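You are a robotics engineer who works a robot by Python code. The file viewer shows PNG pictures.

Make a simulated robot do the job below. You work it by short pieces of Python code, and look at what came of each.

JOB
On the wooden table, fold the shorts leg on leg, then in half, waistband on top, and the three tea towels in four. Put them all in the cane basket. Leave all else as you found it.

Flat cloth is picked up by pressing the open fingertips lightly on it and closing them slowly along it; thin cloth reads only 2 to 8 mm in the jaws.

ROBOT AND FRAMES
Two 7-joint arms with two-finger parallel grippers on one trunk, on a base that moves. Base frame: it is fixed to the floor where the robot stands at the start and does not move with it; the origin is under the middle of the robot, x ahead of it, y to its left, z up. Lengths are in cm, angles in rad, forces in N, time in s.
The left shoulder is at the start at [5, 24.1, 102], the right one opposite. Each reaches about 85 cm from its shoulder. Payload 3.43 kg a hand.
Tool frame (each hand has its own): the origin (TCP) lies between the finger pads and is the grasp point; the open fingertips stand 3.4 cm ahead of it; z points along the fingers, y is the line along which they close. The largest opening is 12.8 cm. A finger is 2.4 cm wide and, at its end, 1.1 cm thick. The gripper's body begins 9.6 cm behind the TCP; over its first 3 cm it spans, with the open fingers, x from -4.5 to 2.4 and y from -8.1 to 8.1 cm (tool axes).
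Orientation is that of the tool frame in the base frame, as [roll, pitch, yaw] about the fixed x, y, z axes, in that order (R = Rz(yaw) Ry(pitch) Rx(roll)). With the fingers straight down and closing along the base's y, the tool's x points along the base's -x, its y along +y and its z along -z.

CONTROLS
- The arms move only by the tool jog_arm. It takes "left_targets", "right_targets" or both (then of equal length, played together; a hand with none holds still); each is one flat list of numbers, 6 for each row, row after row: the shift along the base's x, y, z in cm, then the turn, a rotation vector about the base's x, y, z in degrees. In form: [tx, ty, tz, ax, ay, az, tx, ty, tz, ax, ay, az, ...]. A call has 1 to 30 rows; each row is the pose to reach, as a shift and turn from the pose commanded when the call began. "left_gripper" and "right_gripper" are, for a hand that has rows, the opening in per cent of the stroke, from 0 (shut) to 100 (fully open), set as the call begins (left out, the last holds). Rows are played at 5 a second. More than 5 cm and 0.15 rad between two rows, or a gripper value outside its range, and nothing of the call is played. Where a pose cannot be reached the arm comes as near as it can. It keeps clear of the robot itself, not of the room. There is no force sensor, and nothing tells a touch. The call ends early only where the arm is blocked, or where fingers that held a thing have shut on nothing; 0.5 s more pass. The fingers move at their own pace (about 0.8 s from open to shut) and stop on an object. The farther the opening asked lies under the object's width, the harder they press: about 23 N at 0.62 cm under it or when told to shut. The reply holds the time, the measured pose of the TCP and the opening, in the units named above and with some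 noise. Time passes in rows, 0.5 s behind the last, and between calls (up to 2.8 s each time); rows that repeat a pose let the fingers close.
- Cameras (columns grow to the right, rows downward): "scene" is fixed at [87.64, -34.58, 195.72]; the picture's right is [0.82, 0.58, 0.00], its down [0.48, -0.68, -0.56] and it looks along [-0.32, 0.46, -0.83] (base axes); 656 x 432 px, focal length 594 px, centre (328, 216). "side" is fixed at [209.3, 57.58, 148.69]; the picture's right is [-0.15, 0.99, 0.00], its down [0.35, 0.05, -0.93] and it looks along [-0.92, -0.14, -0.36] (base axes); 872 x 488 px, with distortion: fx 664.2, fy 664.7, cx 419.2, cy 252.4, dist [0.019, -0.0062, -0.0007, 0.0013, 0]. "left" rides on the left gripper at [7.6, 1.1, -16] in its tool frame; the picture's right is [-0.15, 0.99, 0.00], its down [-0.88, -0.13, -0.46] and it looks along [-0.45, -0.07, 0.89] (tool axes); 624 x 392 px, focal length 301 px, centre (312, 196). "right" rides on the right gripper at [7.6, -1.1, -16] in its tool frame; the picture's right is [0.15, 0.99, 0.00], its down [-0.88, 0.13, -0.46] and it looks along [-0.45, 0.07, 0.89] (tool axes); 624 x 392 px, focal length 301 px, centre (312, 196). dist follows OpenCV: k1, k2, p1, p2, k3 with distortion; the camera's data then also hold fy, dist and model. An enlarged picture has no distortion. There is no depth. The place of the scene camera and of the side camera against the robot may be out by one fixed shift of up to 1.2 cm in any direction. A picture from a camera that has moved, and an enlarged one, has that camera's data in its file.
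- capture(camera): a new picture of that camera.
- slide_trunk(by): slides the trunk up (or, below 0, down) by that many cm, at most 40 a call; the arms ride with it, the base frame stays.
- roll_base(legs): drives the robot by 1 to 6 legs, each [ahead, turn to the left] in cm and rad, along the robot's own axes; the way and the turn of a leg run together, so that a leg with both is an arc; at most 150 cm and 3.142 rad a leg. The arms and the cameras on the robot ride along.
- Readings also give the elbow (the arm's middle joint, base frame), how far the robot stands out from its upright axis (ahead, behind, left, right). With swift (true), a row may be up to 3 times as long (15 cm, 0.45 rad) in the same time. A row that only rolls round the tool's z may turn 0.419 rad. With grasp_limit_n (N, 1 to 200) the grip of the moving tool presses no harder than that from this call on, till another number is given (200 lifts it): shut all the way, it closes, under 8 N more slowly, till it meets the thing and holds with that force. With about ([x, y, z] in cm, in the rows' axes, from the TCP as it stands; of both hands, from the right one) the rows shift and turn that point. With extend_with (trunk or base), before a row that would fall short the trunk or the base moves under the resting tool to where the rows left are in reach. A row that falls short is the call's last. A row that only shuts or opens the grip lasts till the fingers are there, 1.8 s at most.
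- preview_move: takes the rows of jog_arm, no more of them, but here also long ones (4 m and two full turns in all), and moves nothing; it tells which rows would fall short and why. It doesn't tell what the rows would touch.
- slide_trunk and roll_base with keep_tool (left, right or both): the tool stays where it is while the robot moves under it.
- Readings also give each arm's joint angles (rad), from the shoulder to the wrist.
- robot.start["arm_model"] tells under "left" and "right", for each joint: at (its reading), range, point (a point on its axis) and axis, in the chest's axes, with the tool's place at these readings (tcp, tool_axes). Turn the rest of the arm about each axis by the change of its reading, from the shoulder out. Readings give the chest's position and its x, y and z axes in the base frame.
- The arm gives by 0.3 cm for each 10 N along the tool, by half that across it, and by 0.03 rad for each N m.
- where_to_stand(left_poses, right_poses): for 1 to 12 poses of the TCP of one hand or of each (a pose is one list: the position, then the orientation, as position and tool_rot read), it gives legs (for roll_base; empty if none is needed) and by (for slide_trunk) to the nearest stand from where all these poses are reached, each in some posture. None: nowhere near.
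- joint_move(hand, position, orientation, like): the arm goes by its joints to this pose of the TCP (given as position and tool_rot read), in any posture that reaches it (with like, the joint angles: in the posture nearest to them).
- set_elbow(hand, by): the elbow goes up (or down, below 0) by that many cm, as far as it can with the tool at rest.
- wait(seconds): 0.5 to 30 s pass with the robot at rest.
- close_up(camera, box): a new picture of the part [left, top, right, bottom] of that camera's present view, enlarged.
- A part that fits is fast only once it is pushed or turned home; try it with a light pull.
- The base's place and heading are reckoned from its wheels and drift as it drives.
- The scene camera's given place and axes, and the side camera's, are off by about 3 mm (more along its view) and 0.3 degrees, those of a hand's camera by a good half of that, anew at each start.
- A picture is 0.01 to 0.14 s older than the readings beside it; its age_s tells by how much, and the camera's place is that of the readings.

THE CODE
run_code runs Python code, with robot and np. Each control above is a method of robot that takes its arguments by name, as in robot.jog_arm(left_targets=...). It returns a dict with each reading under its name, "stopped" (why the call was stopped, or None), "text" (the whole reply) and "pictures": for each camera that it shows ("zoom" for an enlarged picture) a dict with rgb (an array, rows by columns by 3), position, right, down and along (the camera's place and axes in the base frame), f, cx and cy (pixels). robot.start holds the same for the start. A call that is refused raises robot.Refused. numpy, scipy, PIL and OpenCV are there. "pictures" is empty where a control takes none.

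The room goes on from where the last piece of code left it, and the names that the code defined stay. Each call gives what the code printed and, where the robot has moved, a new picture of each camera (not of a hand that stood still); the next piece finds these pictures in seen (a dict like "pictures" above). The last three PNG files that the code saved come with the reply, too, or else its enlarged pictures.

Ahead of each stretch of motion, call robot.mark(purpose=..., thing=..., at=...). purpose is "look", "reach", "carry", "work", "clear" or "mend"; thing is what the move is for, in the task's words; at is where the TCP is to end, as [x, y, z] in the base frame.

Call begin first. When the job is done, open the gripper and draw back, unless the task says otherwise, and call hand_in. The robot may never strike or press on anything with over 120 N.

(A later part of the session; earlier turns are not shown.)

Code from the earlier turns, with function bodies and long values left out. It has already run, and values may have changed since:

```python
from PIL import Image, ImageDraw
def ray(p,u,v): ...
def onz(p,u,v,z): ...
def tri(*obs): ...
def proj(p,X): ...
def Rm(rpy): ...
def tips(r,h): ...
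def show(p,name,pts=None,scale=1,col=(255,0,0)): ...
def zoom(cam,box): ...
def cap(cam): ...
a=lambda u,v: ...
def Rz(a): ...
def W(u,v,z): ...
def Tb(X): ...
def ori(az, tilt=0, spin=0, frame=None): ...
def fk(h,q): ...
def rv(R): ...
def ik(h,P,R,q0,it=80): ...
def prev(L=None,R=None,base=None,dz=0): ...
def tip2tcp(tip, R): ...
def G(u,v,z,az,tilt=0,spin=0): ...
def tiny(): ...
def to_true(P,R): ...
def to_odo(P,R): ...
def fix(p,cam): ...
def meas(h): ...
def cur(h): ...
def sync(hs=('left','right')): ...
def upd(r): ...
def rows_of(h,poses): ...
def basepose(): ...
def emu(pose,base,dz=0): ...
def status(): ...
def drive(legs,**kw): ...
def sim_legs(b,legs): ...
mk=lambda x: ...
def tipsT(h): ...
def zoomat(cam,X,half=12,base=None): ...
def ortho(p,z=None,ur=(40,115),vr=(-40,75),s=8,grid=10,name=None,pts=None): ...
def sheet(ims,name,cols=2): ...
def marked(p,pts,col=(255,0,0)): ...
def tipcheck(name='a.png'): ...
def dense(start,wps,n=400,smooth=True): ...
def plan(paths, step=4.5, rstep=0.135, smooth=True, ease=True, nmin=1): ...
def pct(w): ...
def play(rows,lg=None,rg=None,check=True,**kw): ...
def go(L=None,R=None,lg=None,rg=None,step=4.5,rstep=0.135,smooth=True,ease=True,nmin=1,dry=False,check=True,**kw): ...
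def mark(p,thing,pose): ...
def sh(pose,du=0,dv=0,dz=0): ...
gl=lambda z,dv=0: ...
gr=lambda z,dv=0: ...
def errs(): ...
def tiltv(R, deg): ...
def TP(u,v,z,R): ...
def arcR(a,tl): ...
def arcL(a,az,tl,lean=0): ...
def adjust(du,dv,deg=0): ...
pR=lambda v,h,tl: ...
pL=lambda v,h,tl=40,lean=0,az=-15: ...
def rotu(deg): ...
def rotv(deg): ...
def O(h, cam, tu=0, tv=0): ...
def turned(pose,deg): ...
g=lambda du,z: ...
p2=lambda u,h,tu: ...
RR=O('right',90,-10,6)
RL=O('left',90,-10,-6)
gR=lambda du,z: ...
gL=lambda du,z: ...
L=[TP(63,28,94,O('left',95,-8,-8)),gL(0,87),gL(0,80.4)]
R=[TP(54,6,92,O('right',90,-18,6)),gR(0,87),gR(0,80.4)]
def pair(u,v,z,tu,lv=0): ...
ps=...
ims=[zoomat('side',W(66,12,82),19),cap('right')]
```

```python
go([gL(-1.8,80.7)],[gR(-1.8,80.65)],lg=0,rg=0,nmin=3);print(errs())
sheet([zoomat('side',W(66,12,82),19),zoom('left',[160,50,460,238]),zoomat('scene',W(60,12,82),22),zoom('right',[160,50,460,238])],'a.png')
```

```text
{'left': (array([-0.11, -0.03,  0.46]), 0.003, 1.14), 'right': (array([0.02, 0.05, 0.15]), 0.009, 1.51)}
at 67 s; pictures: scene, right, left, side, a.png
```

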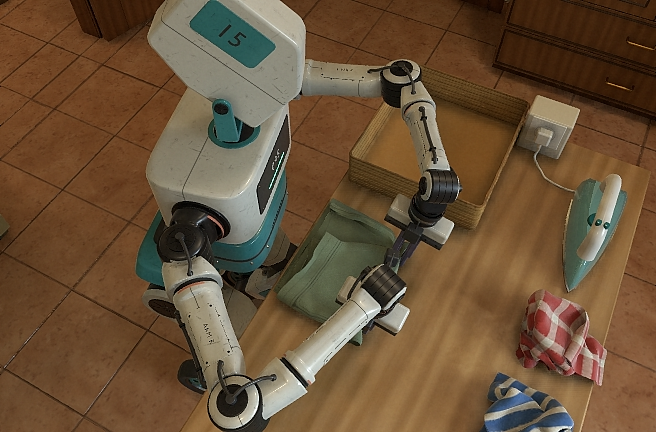

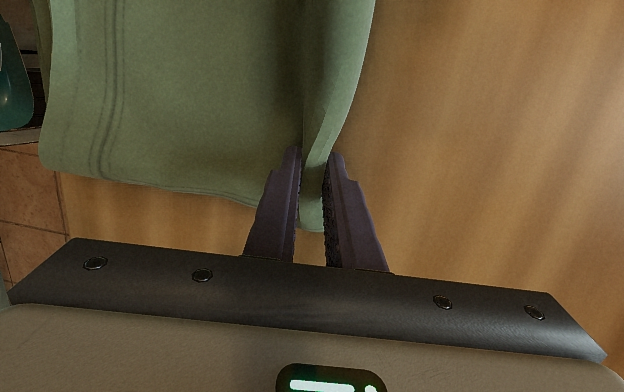

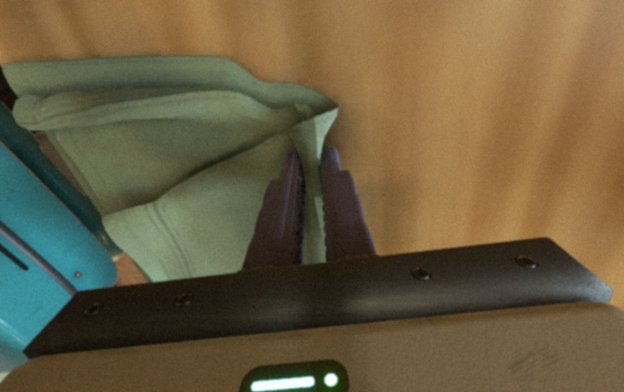

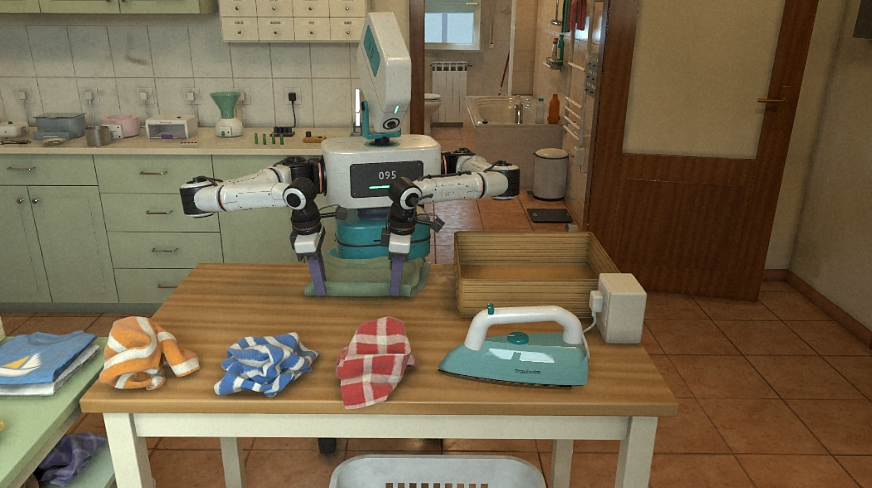

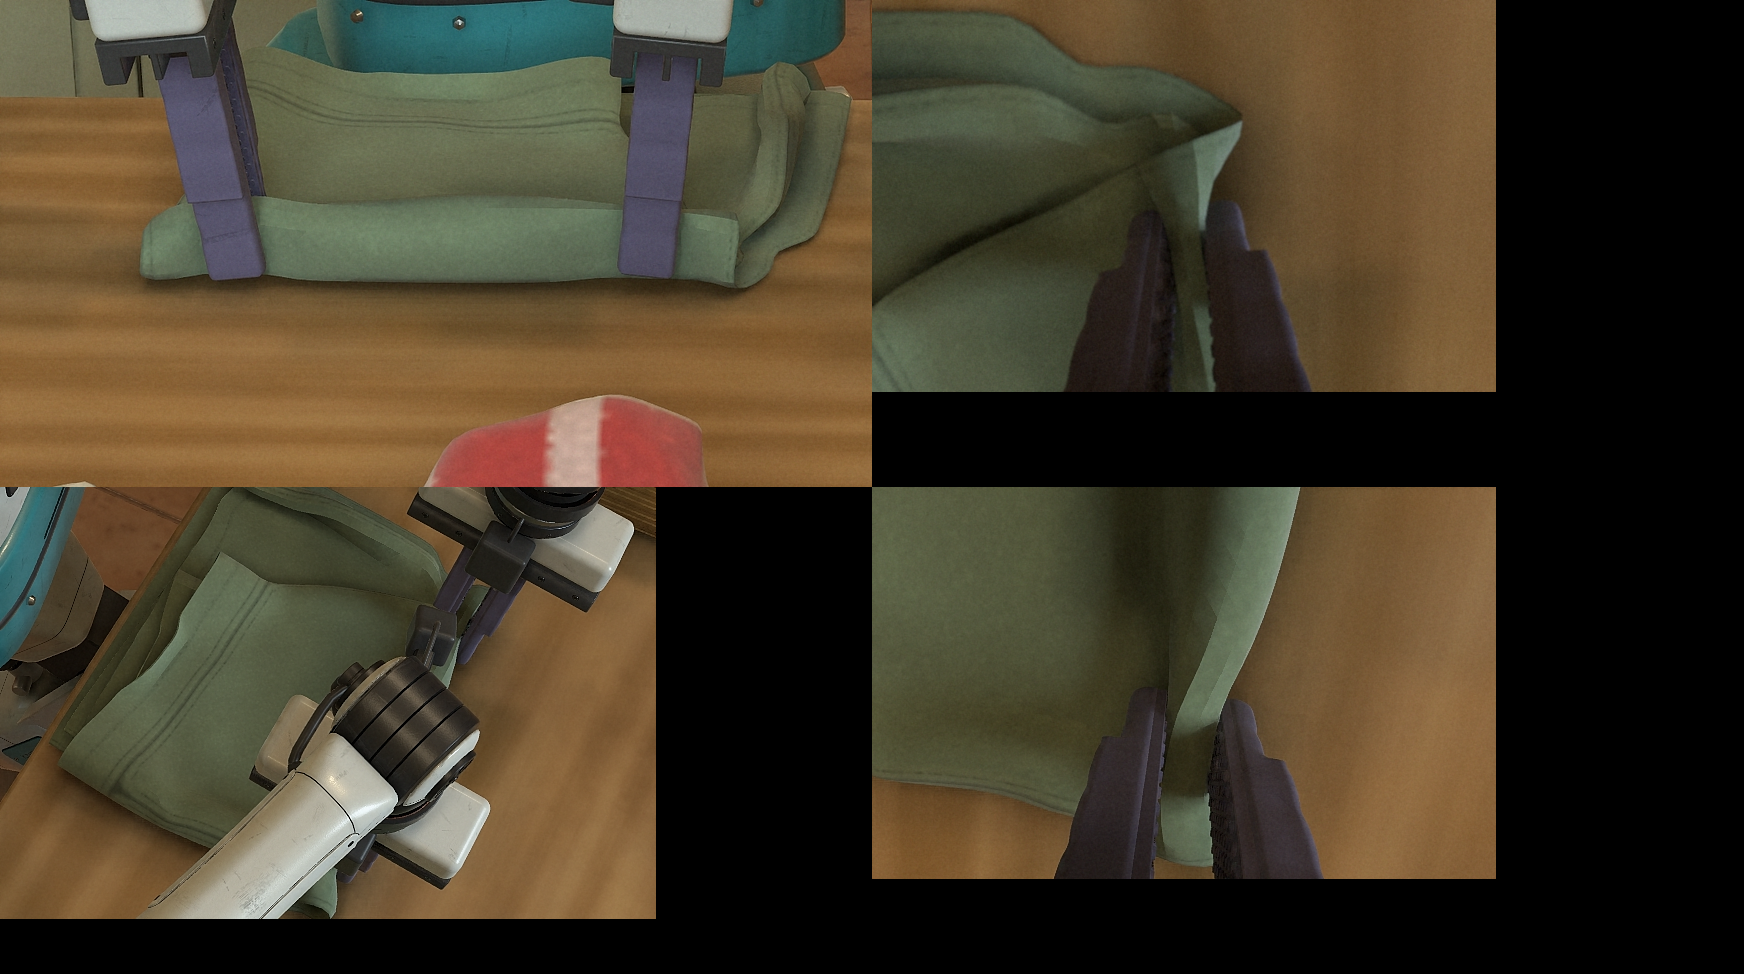

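```python
def pair(u,v,z,tu,lv=0): return TP(u+0.15,v+9,z,O('left',90,tu,-6+lv)),TP(u-0.15,v-9,z,O('right',90,tu,6+lv))
ps=[pair(64,12,88,-7),pair(61,12,96,-3),pair(59,12,102.5,0)]
mark('carry','shorts',sh(ps[-1][0],dz=12))
go([p[0] for p in ps],[p[1] for p in ps],step=3.8)
def trunk(by,**kw):
    r=robot.slide_trunk(by=by,**kw);upd(r);sync();return r
trunk(12);status()
sheet([zoomat('side',W(59,12,103),30),zoomat('scene',W(59,12,103),26)],'a.png')
```

```text
left tcp(uvz) [ 59.21  21.37 117.7 ] err [0. 0. 0.] rot err 0.000 w 0.95 q [ 2.12  0.18 -1.38  1.43  2.14 -1.81 -0.41] elbow [ 46.17  48.61 130.4 ]
right tcp(uvz) [ 58.88   2.67 117.71] err [0. 0. 0.] rot err 0.000 w 1.44 q [ 2.21  0.88 -1.39  1.92 -0.88  1.91 -0.08] elbow [ 55.01 -26.13 127.1 ]
base [22.4  14.2  14.05] chest z 114.07 t 71.0 stopped None
at 71 s; pictures: scene, right, left, side, a.png
```

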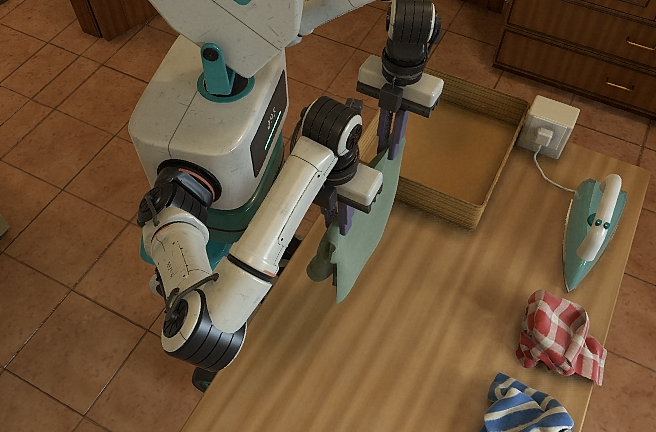

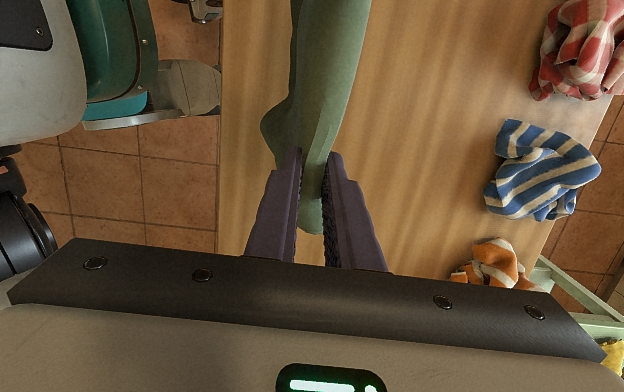

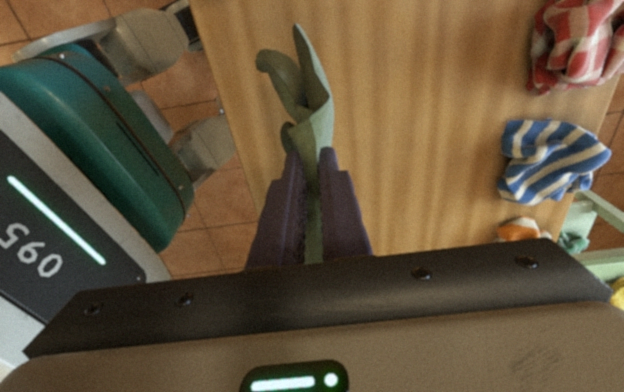

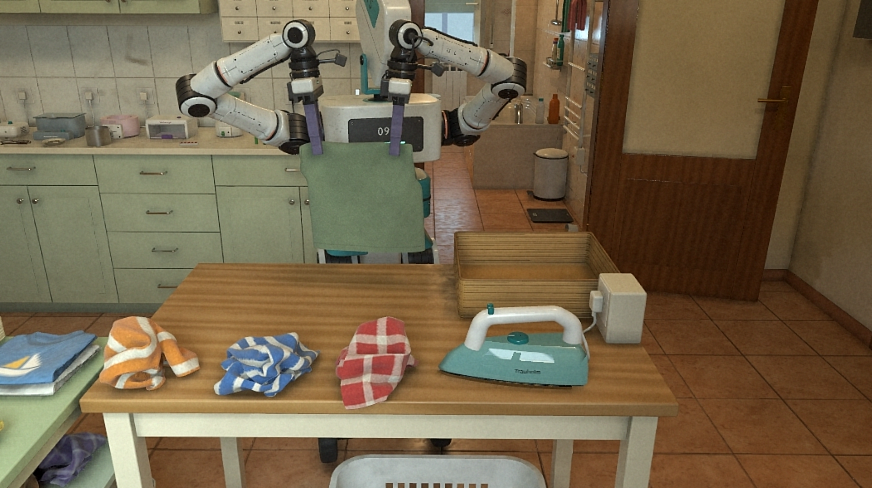

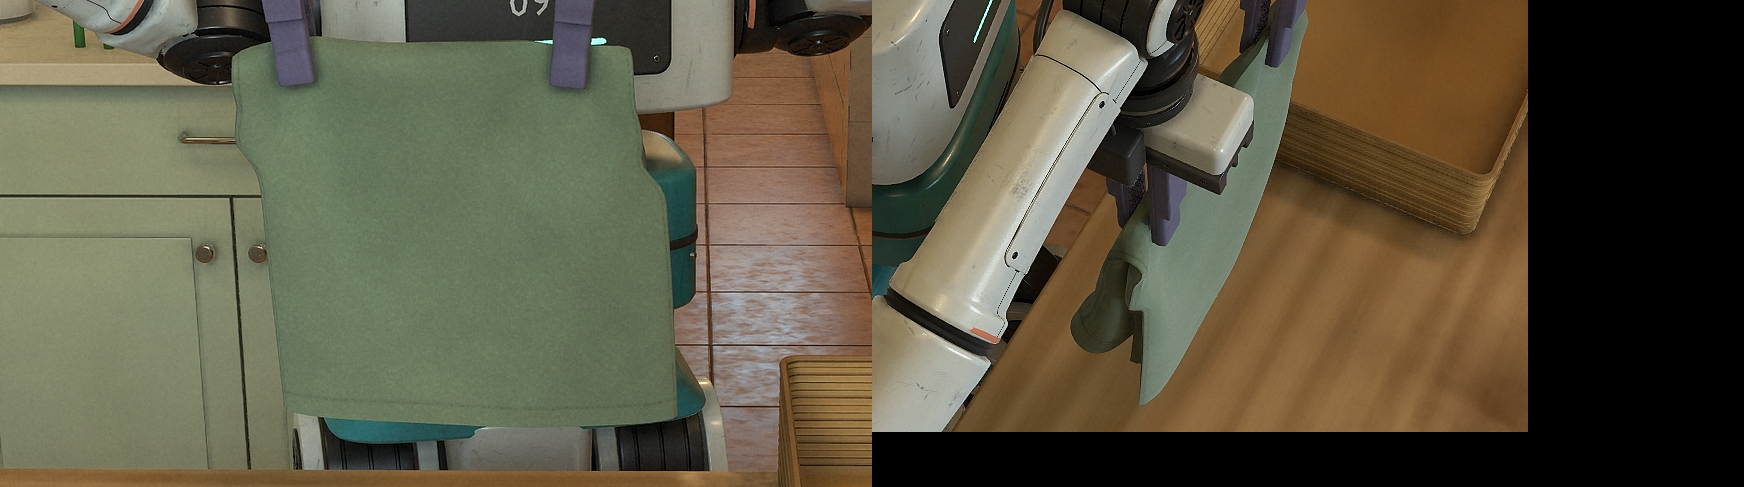

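```python
a_=zoomat('side',W(59,12,103),30);b_=zoomat('scene',W(59,12,103),26)
X,e=tri((a_,286,410),(b_,272,404));print(Tb(X),e,Tb(onz(b_,205,335,93)))
def onu(p,px,py,u):
    o,d=ray(p,px,py);o=Tb(o);d=Tb(d);return o+d*(u-o[0])/d[0]
print(onu(a_,678,420,59),onu(a_,480,426,60),onu(a_,234,70,59),onu(a_,632,60,59))
assert X[2]>91
ps=[pair(52,52.8,114.6,0,4)]
mark('carry','shorts',ps[-1][0])
drive([[0,np.radians(27)]])
print(go([p[0] for p in ps],[p[1] for p in ps],step=3.5,dry=True))
go([p[0] for p in ps],[p[1] for p in ps],step=3.5,rstep=0.1);status()
tipcheck('b.png')
sheet([zoomat('side',W(55,53,100),30),zoomat('scene',W(55,53,98),28)],'a.png')
```

```text
[59.83  0.87 90.93] [0.11, 0.11] [52.49  2.87 93.  ]
[59.   28.63 90.12] [60.   14.67 89.95] [ 59.    -1.31 115.07] [ 59.    25.47 115.86]
Traceback (most recent call last):
  File "code36", line 6, in <module>
    assert X[2]>91
           ^^^^^^^
AssertionError
at 74 s; pictures: 195_zoom.png, 196_zoom.png
```

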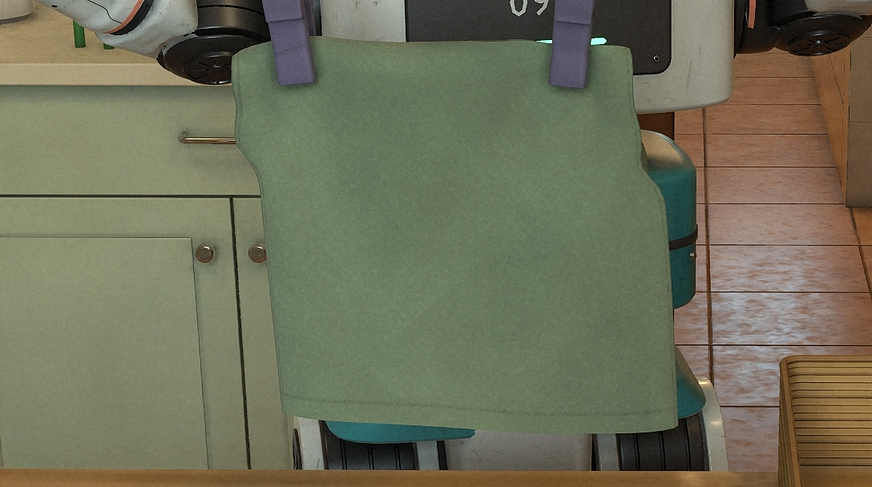

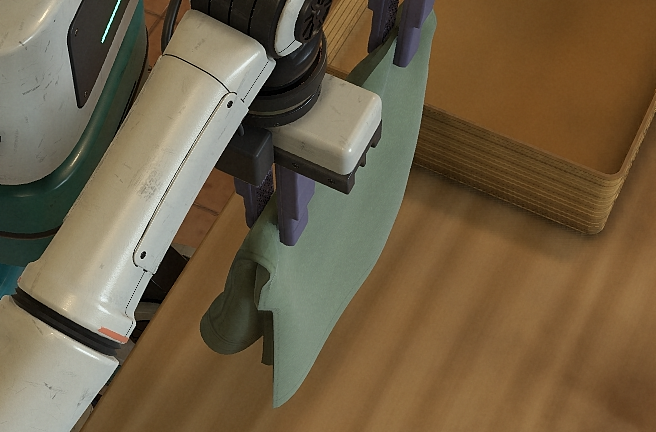

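```python
ps=[pair(53,52.8,117.5,0,4)]
mark('carry','shorts',ps[-1][0])
trunk(4)
drive([[0,np.radians(27)]])
go([p[0] for p in ps],[p[1] for p in ps],step=3.5,rstep=0.1);status()
a_=zoomat('side',W(55,53,102),32);b_=zoomat('scene',W(55,53,100),30)
T=np.vstack([tipsT('left'),tipsT('right')])
sheet([marked(a_,T),marked(b_,T)],'a.png')
```

```text
left tcp(uvz) [ 53.1   61.97 120.83] err [-0.05  0.05 -0.07] rot err 0.005 w 0.94 q [ 2.09  0.28 -1.64  0.85  1.94 -1.95 -1.67] elbow [ 25.77  58.02 132.8 ]
right tcp(uvz) [ 52.83  43.26 120.77] err [-0.02  0.05 -0.08] rot err 0.003 w 1.43 q [ 2.21  0.21 -1.55  1.43 -1.04  1.63  0.44] elbow [ 63.9   12.21 136.2 ]
base [22.54 14.35 41.61] chest z 117.95 t 79.9 stopped None
at 80 s; pictures: scene, right, left, side, a.png
```

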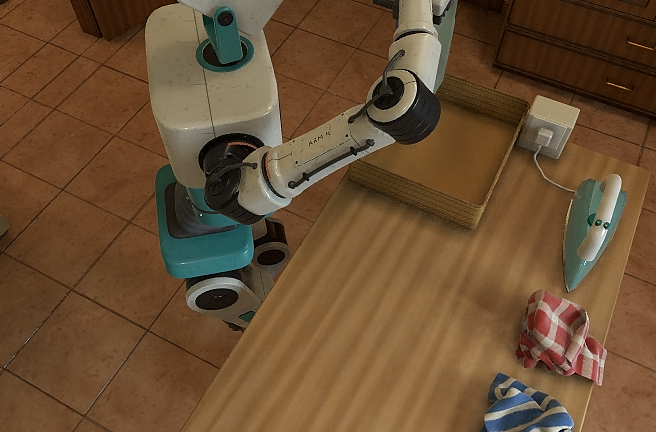

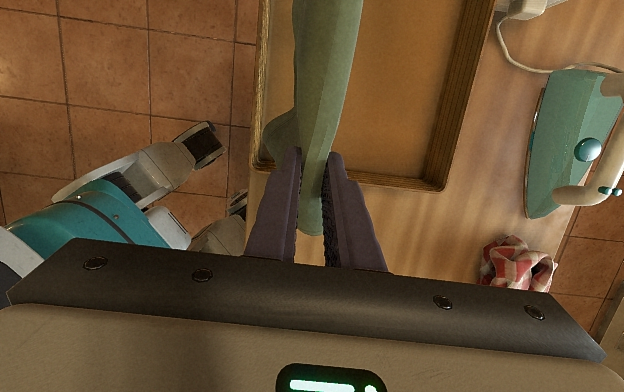

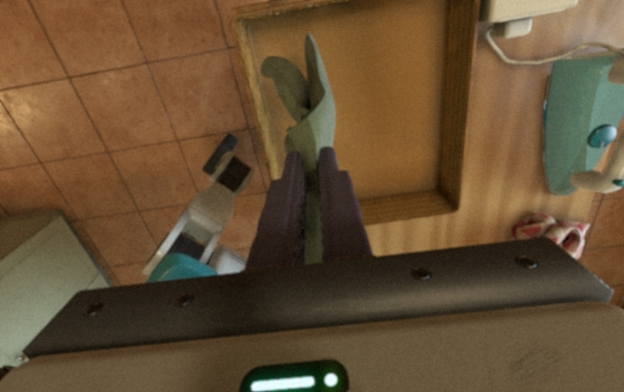

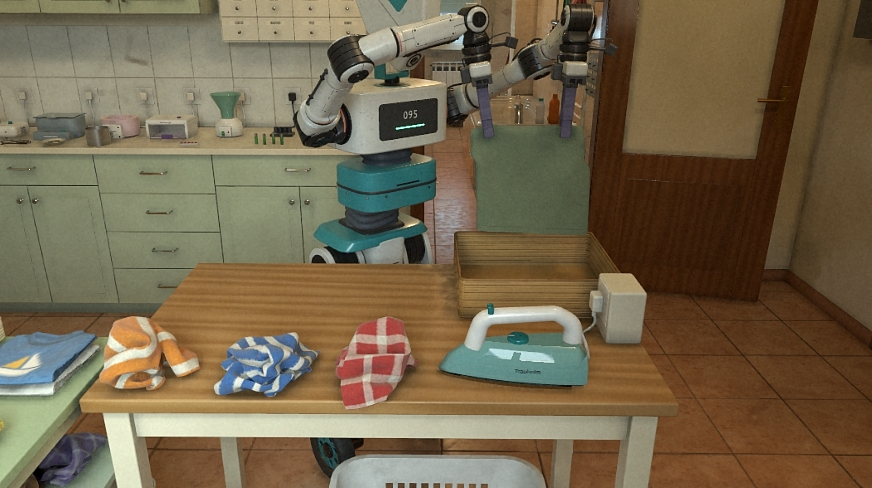

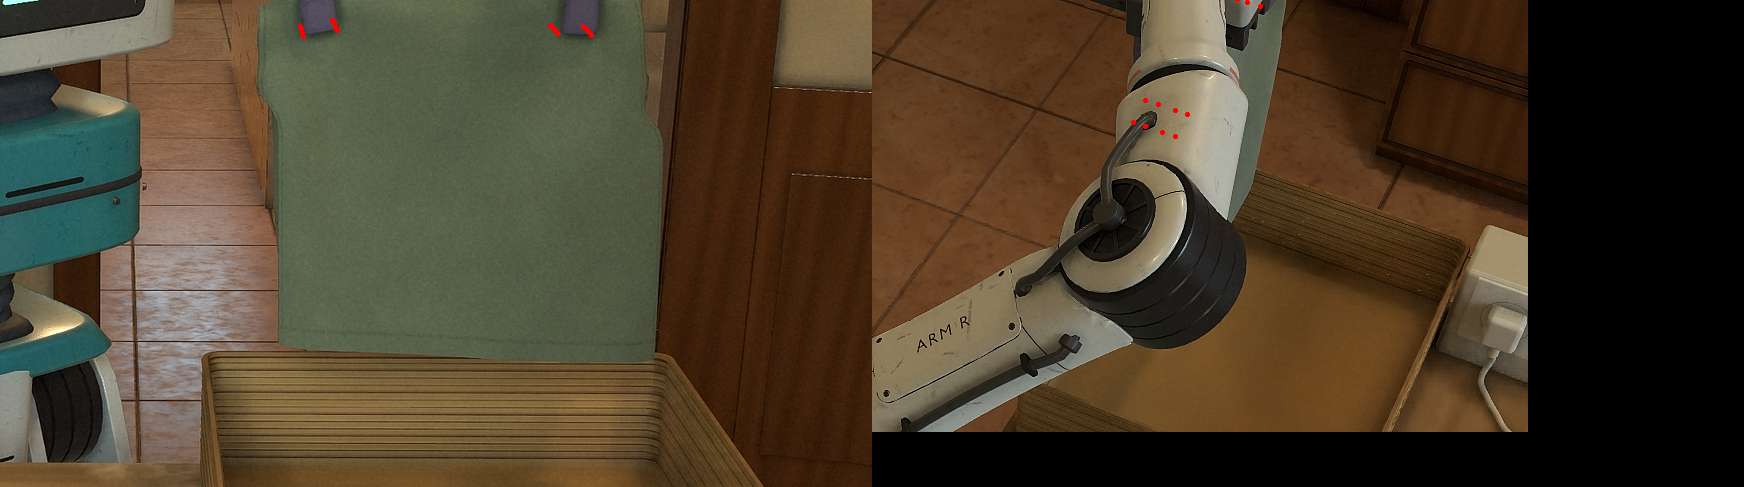

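```python
ps=[pair(51.8,52.8,109,0,4),pair(51.6,52.8,104.8,0,4),pair(53,52.8,101,2,5),pair(60,52.8,92.3,8,7),pair(66,52.8,85.8,13,8),pair(69.5,52.8,82.6,16,9)]
print(go([p[0] for p in ps],[p[1] for p in ps],step=3.2,dry=True))
mark('carry','shorts',ps[-1][0])
go([p[0] for p in ps],[p[1] for p in ps],step=3.2);status()
a_=zoomat('side',W(60,53,88),26);b_=zoomat('scene',W(60,53,84),28)
sheet([a_,b_],'a.png')
```

```text
(15, 'every row is in reach')
left tcp(uvz) [68.64 61.61 85.94] err [-0.07 -0.01  0.08] rot err 0.005 w 0.94 q [ 1.49  0.09 -1.79  0.74  1.65 -1.07 -1.62] elbow [ 33.12  56.39 114.8 ]
right tcp(uvz) [68.32 43.06 85.85] err [-0.12  0.14  0.09] rot err 0.007 w 1.31 q [ 1.74  0.36 -2.13  1.68 -1.88  0.96  0.59] elbow [ 70.51  11.79 122.  ]
base [22.54 14.35 41.61] chest z 117.9 t 85.7 stopped None
at 86 s; pictures: scene, right, left, side, a.png
```

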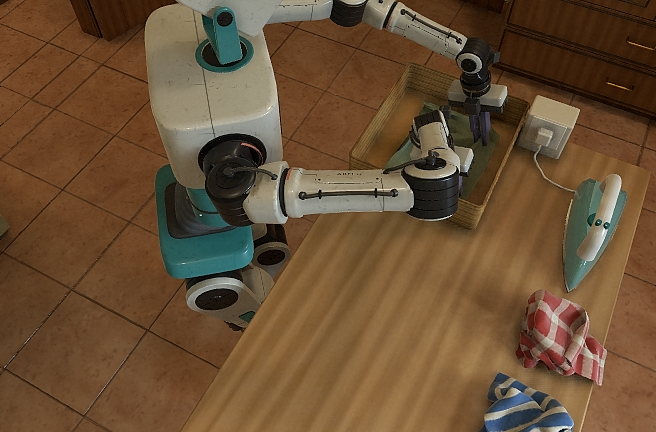

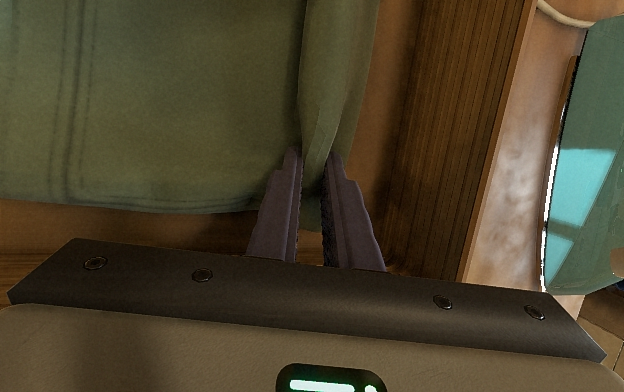

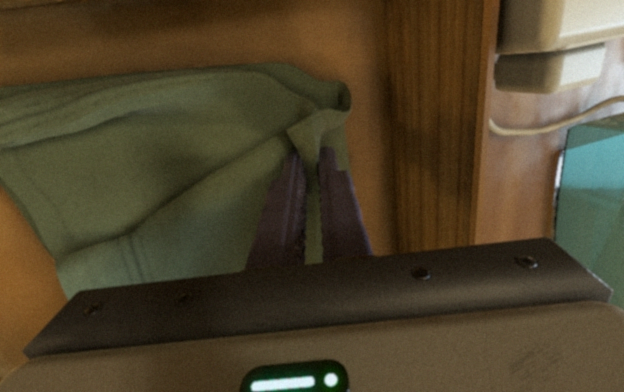

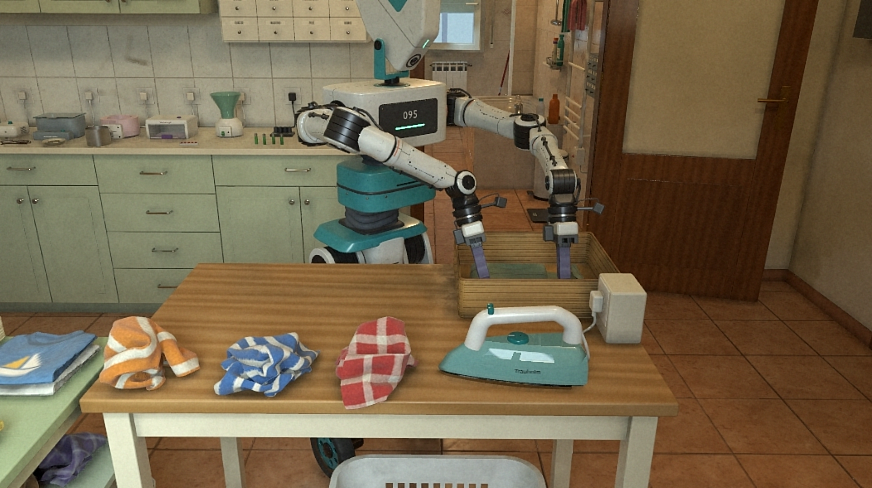

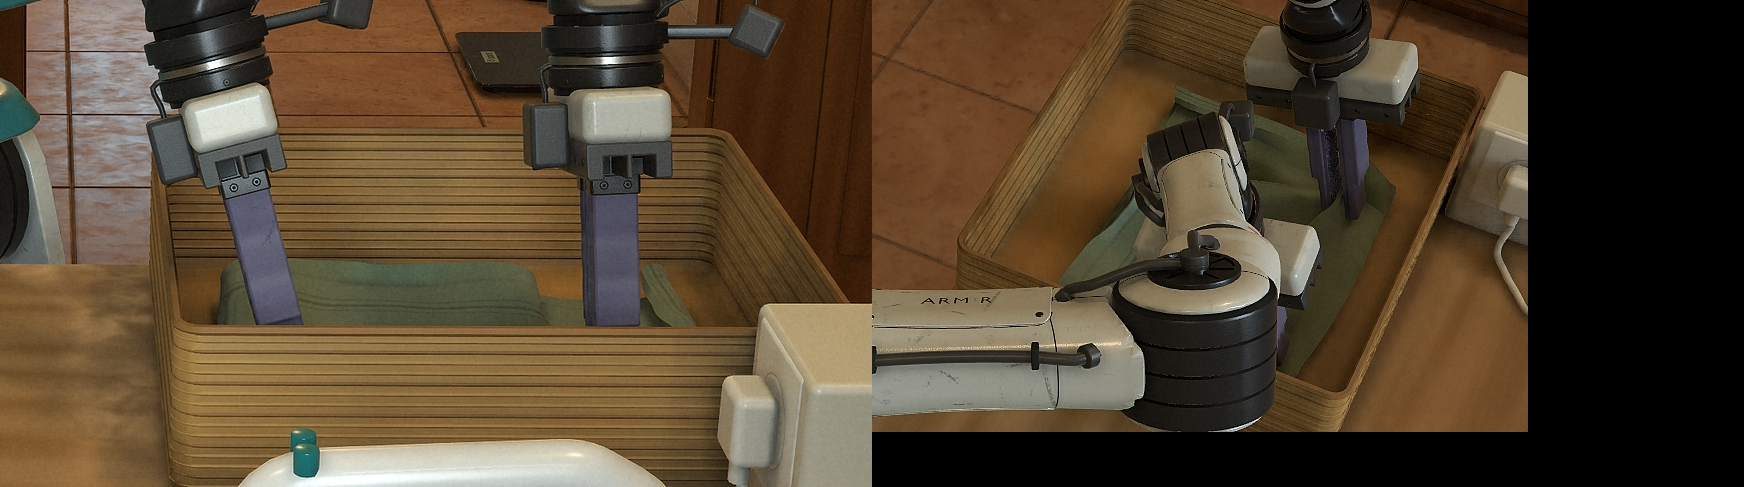

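```python
sheet([ortho(zoom('scene',[340,55,540,187]),z=81,ur=(42,82),vr=(32,78),s=13,grid=5),ortho(cap('left'),z=81,ur=(42,82),vr=(32,78),s=13,grid=5),ortho(cap('right'),z=81.5,ur=(42,82),vr=(32,78),s=13,grid=5)],'o1.png',cols=3)
```

```text
at 86 s; pictures: o1.png
```

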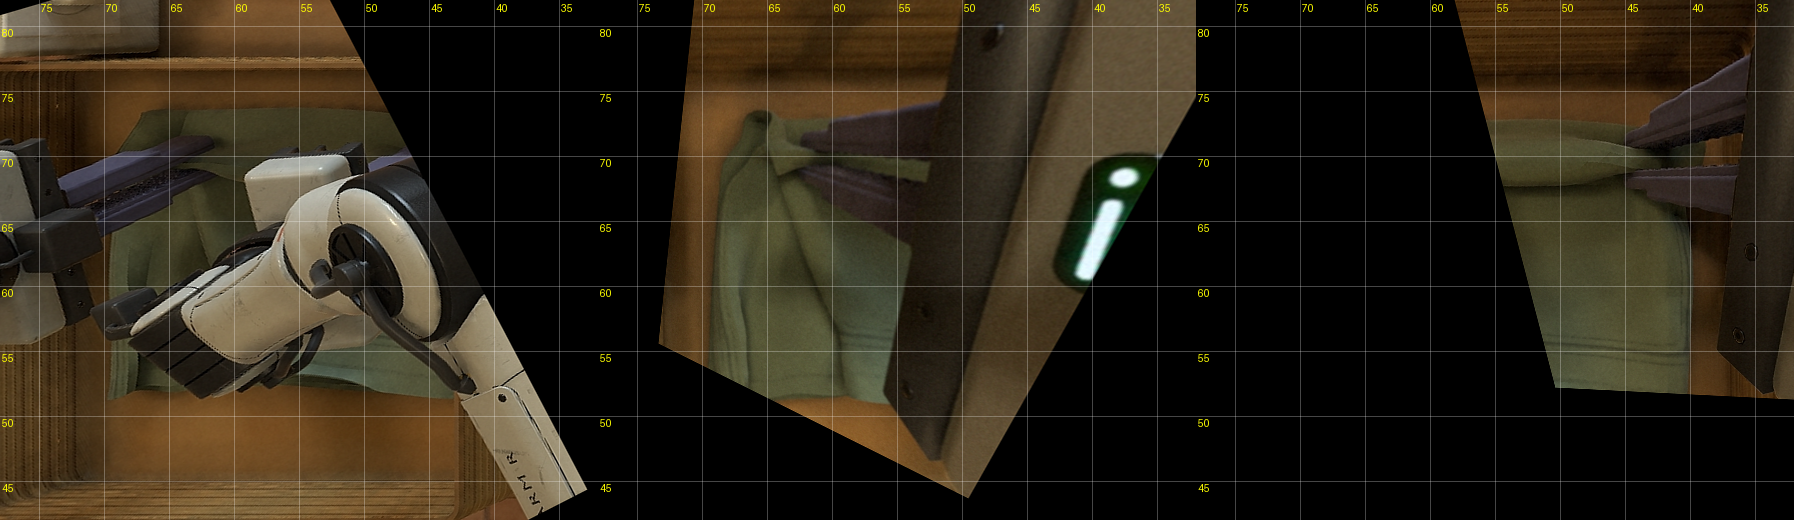

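```python
p1=pair(71.7,52.8,82.8,20,9)
mark('carry','shorts',p1[0])
go([p1[0]],[p1[1]],nmin=2)
ps=[pair(71.8,52.8,83.2,20,9),pair(73.2,52.8,85.3,23,9),pair(72,52.8,90,22,9),pair(66,50,98,14,6)]
mark('clear','shorts',ps[-1][0])
go([ps[0][0]],[ps[0][1]],lg=3.0,rg=3.0,nmin=2)
go([p[0] for p in ps[1:]],[p[1] for p in ps[1:]],step=3.5);status()
sheet([ortho(zoom('scene',[340,55,540,187]),z=81,ur=(42,82),vr=(32,78),s=13,grid=5),ortho(cap('left'),z=81,ur=(42,82),vr=(32,78),s=13,grid=5),ortho(cap('right'),z=81.5,ur=(42,82),vr=(32,78),s=13,grid=5)],'o1.png',cols=3)
```

```text
left tcp(uvz) [ 65.23  59.05 101.31] err [-0.09  0.05  0.01] rot err 0.004 w 3.02 q [ 1.75  0.24 -1.7   1.05  1.74 -1.34 -1.49] elbow [ 29.4   59.43 123.3 ]
right tcp(uvz) [ 64.95  40.33 101.24] err [-0.09  0.04  0.01] rot err 0.003 w 3.02 q [ 2.04  0.44 -1.94  1.83 -1.52  1.24  0.48] elbow [ 69.57   7.98 130.3 ]
base [22.54 14.35 41.61] chest z 117.96 t 89.6 stopped None
at 90 s; pictures: scene, right, left, side, o1.png
```

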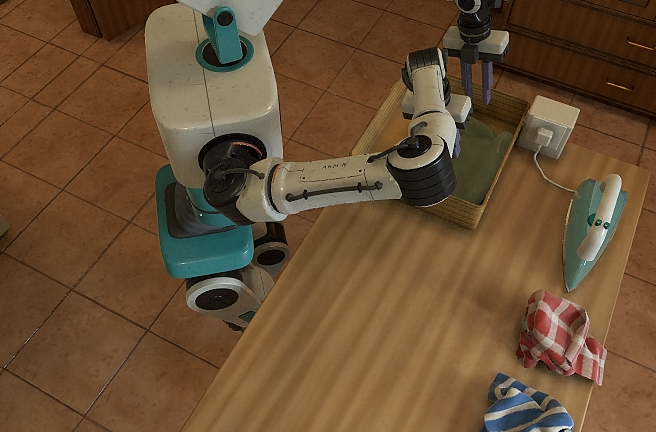

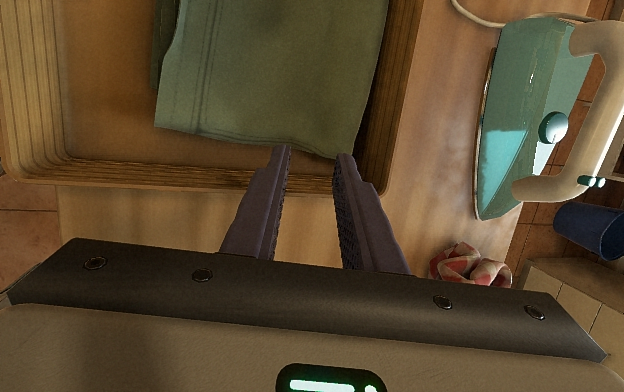

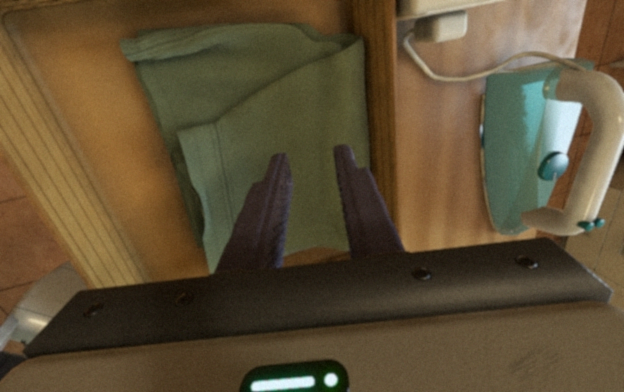

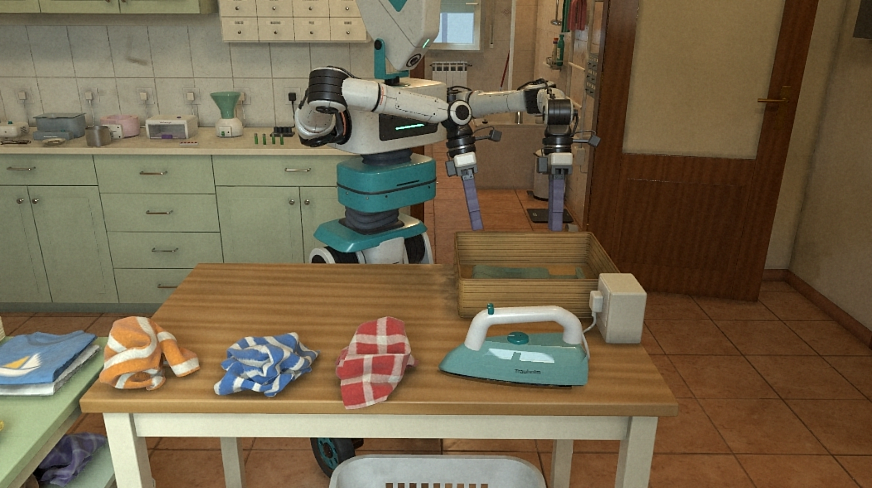

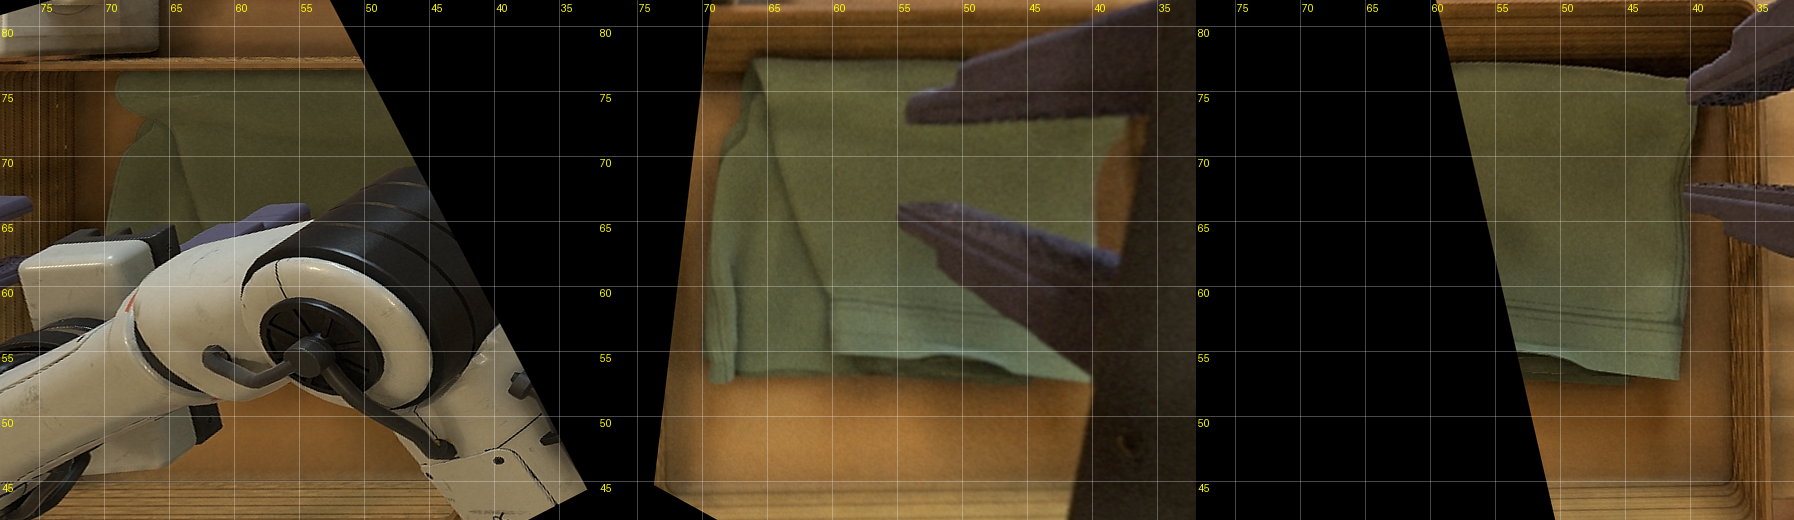

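```python
r1=zoomat('scene',W(101,19,82),14);r2=zoomat('side',W(101,19,83),14)
b1=zoomat('scene',W(100,0,82),14);b2=zoomat('side',W(101,-3,83),14)
o2=zoomat('side',W(101,-27,83),14)
sheet([Image.fromarray(r1['rgb']).resize((984,648)),Image.fromarray(r2['rgb']).resize((1160,648))],'a.png')
sheet([Image.fromarray(b1['rgb']).resize((984,648)),Image.fromarray(b2['rgb']).resize((1160,648))],'b.png')
show(o2,'c.png')
```

```text
at 90 s; pictures: c.png
```

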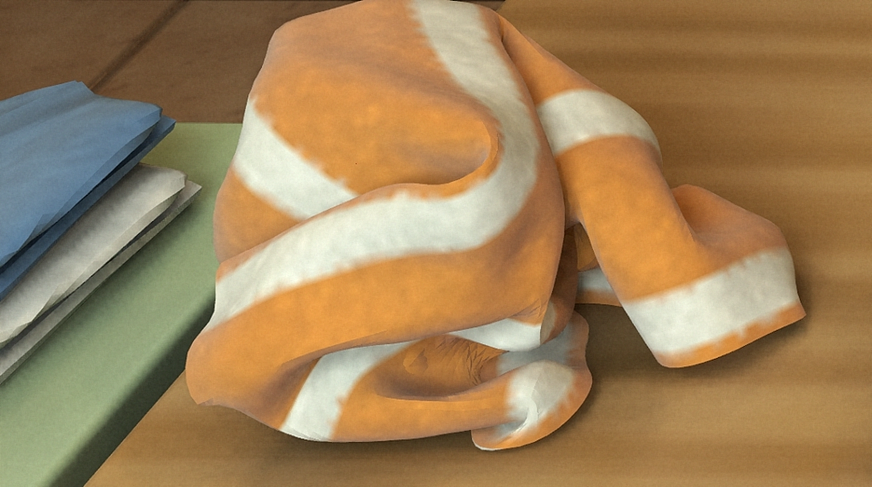

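```python
sheet([r1,r2],'a.png');sheet([b1,b2],'b.png')
```

```text
at 90 s; pictures: a.png, b.png
```

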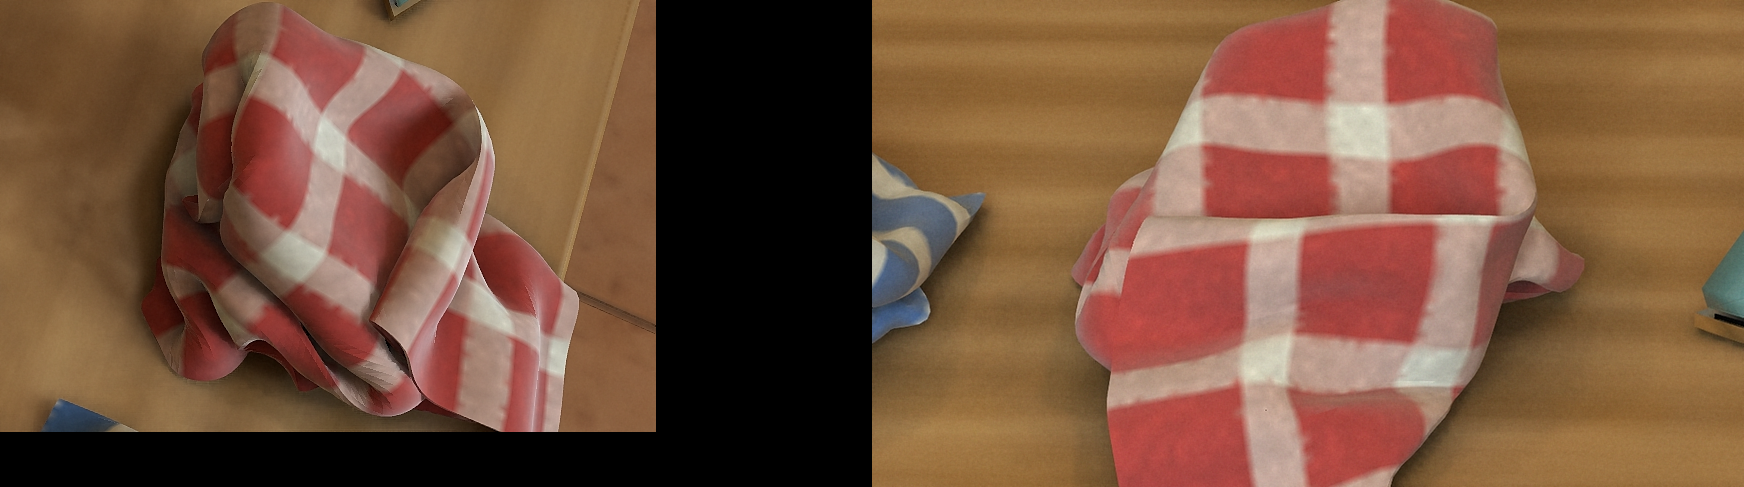

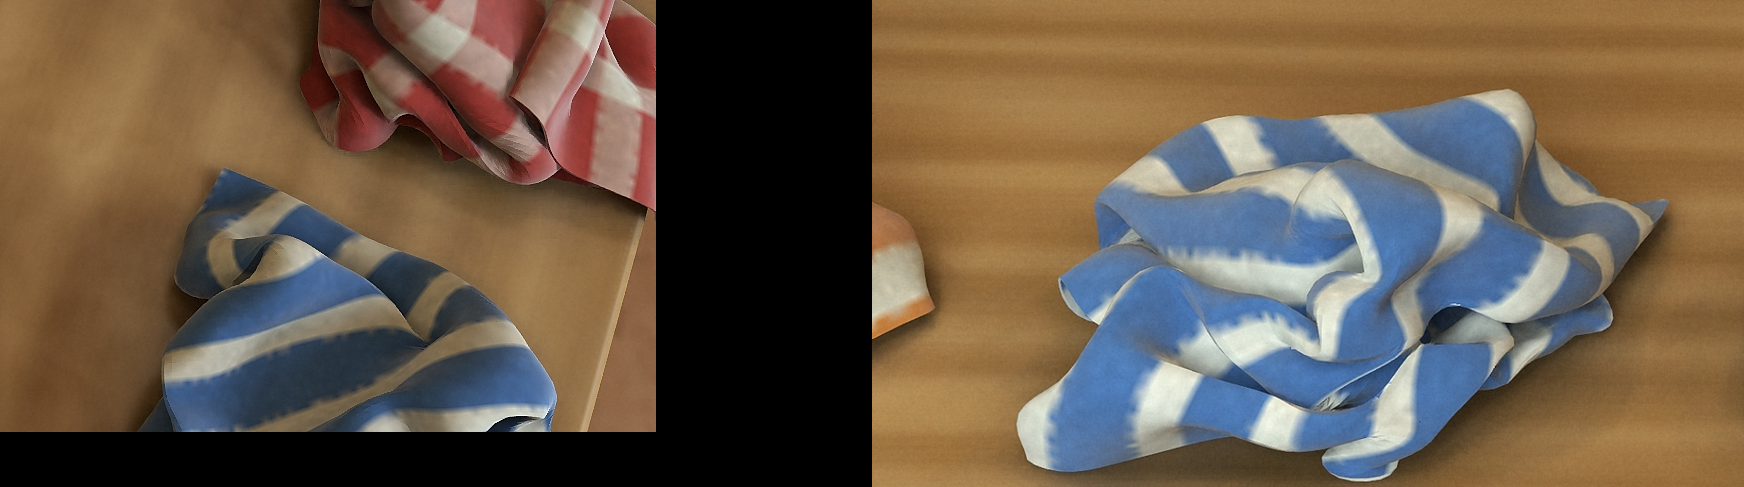

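```python
X,e=tri((b1,222,168),(b2,1668-872,200));print('blue corner',Tb(X),e)
mark('reach','blue tea towel',(X,np.eye(3)))
drive([[0,np.radians(-38)]]);status()
tipcheck('b.png')
pl=cap('left');pr=cap('right')
sheet([zoomat('left',X,14),zoomat('right',X,14)],'a.png')
ortho(zoom('scene',[340,55,540,187]),z=81.5,ur=(42,82),vr=(32,78),s=13,grid=5,name='o1.png')
```

```text
blue corner [93.28  6.97 80.33] [0.21, 0.21]
left tcp(uvz) [ 84.05  22.37 101.32] err [0. 0. 0.] rot err 0.000 w 3.02 q [ 1.75  0.24 -1.7   1.05  1.74 -1.34 -1.49] elbow [ 56.37  45.07 123.2 ]
right tcp(uvz) [ 72.13   7.97 101.21] err [0. 0. 0.] rot err 0.000 w 3.02 q [ 2.04  0.44 -1.94  1.83 -1.52  1.24  0.48] elbow [ 55.35 -20.12 130.3 ]
base [22.66 13.89  2.48] chest z 117.96 t 92.1 stopped None
at 92 s; pictures: scene, right, left, side, b.png, a.png, o1.png
```

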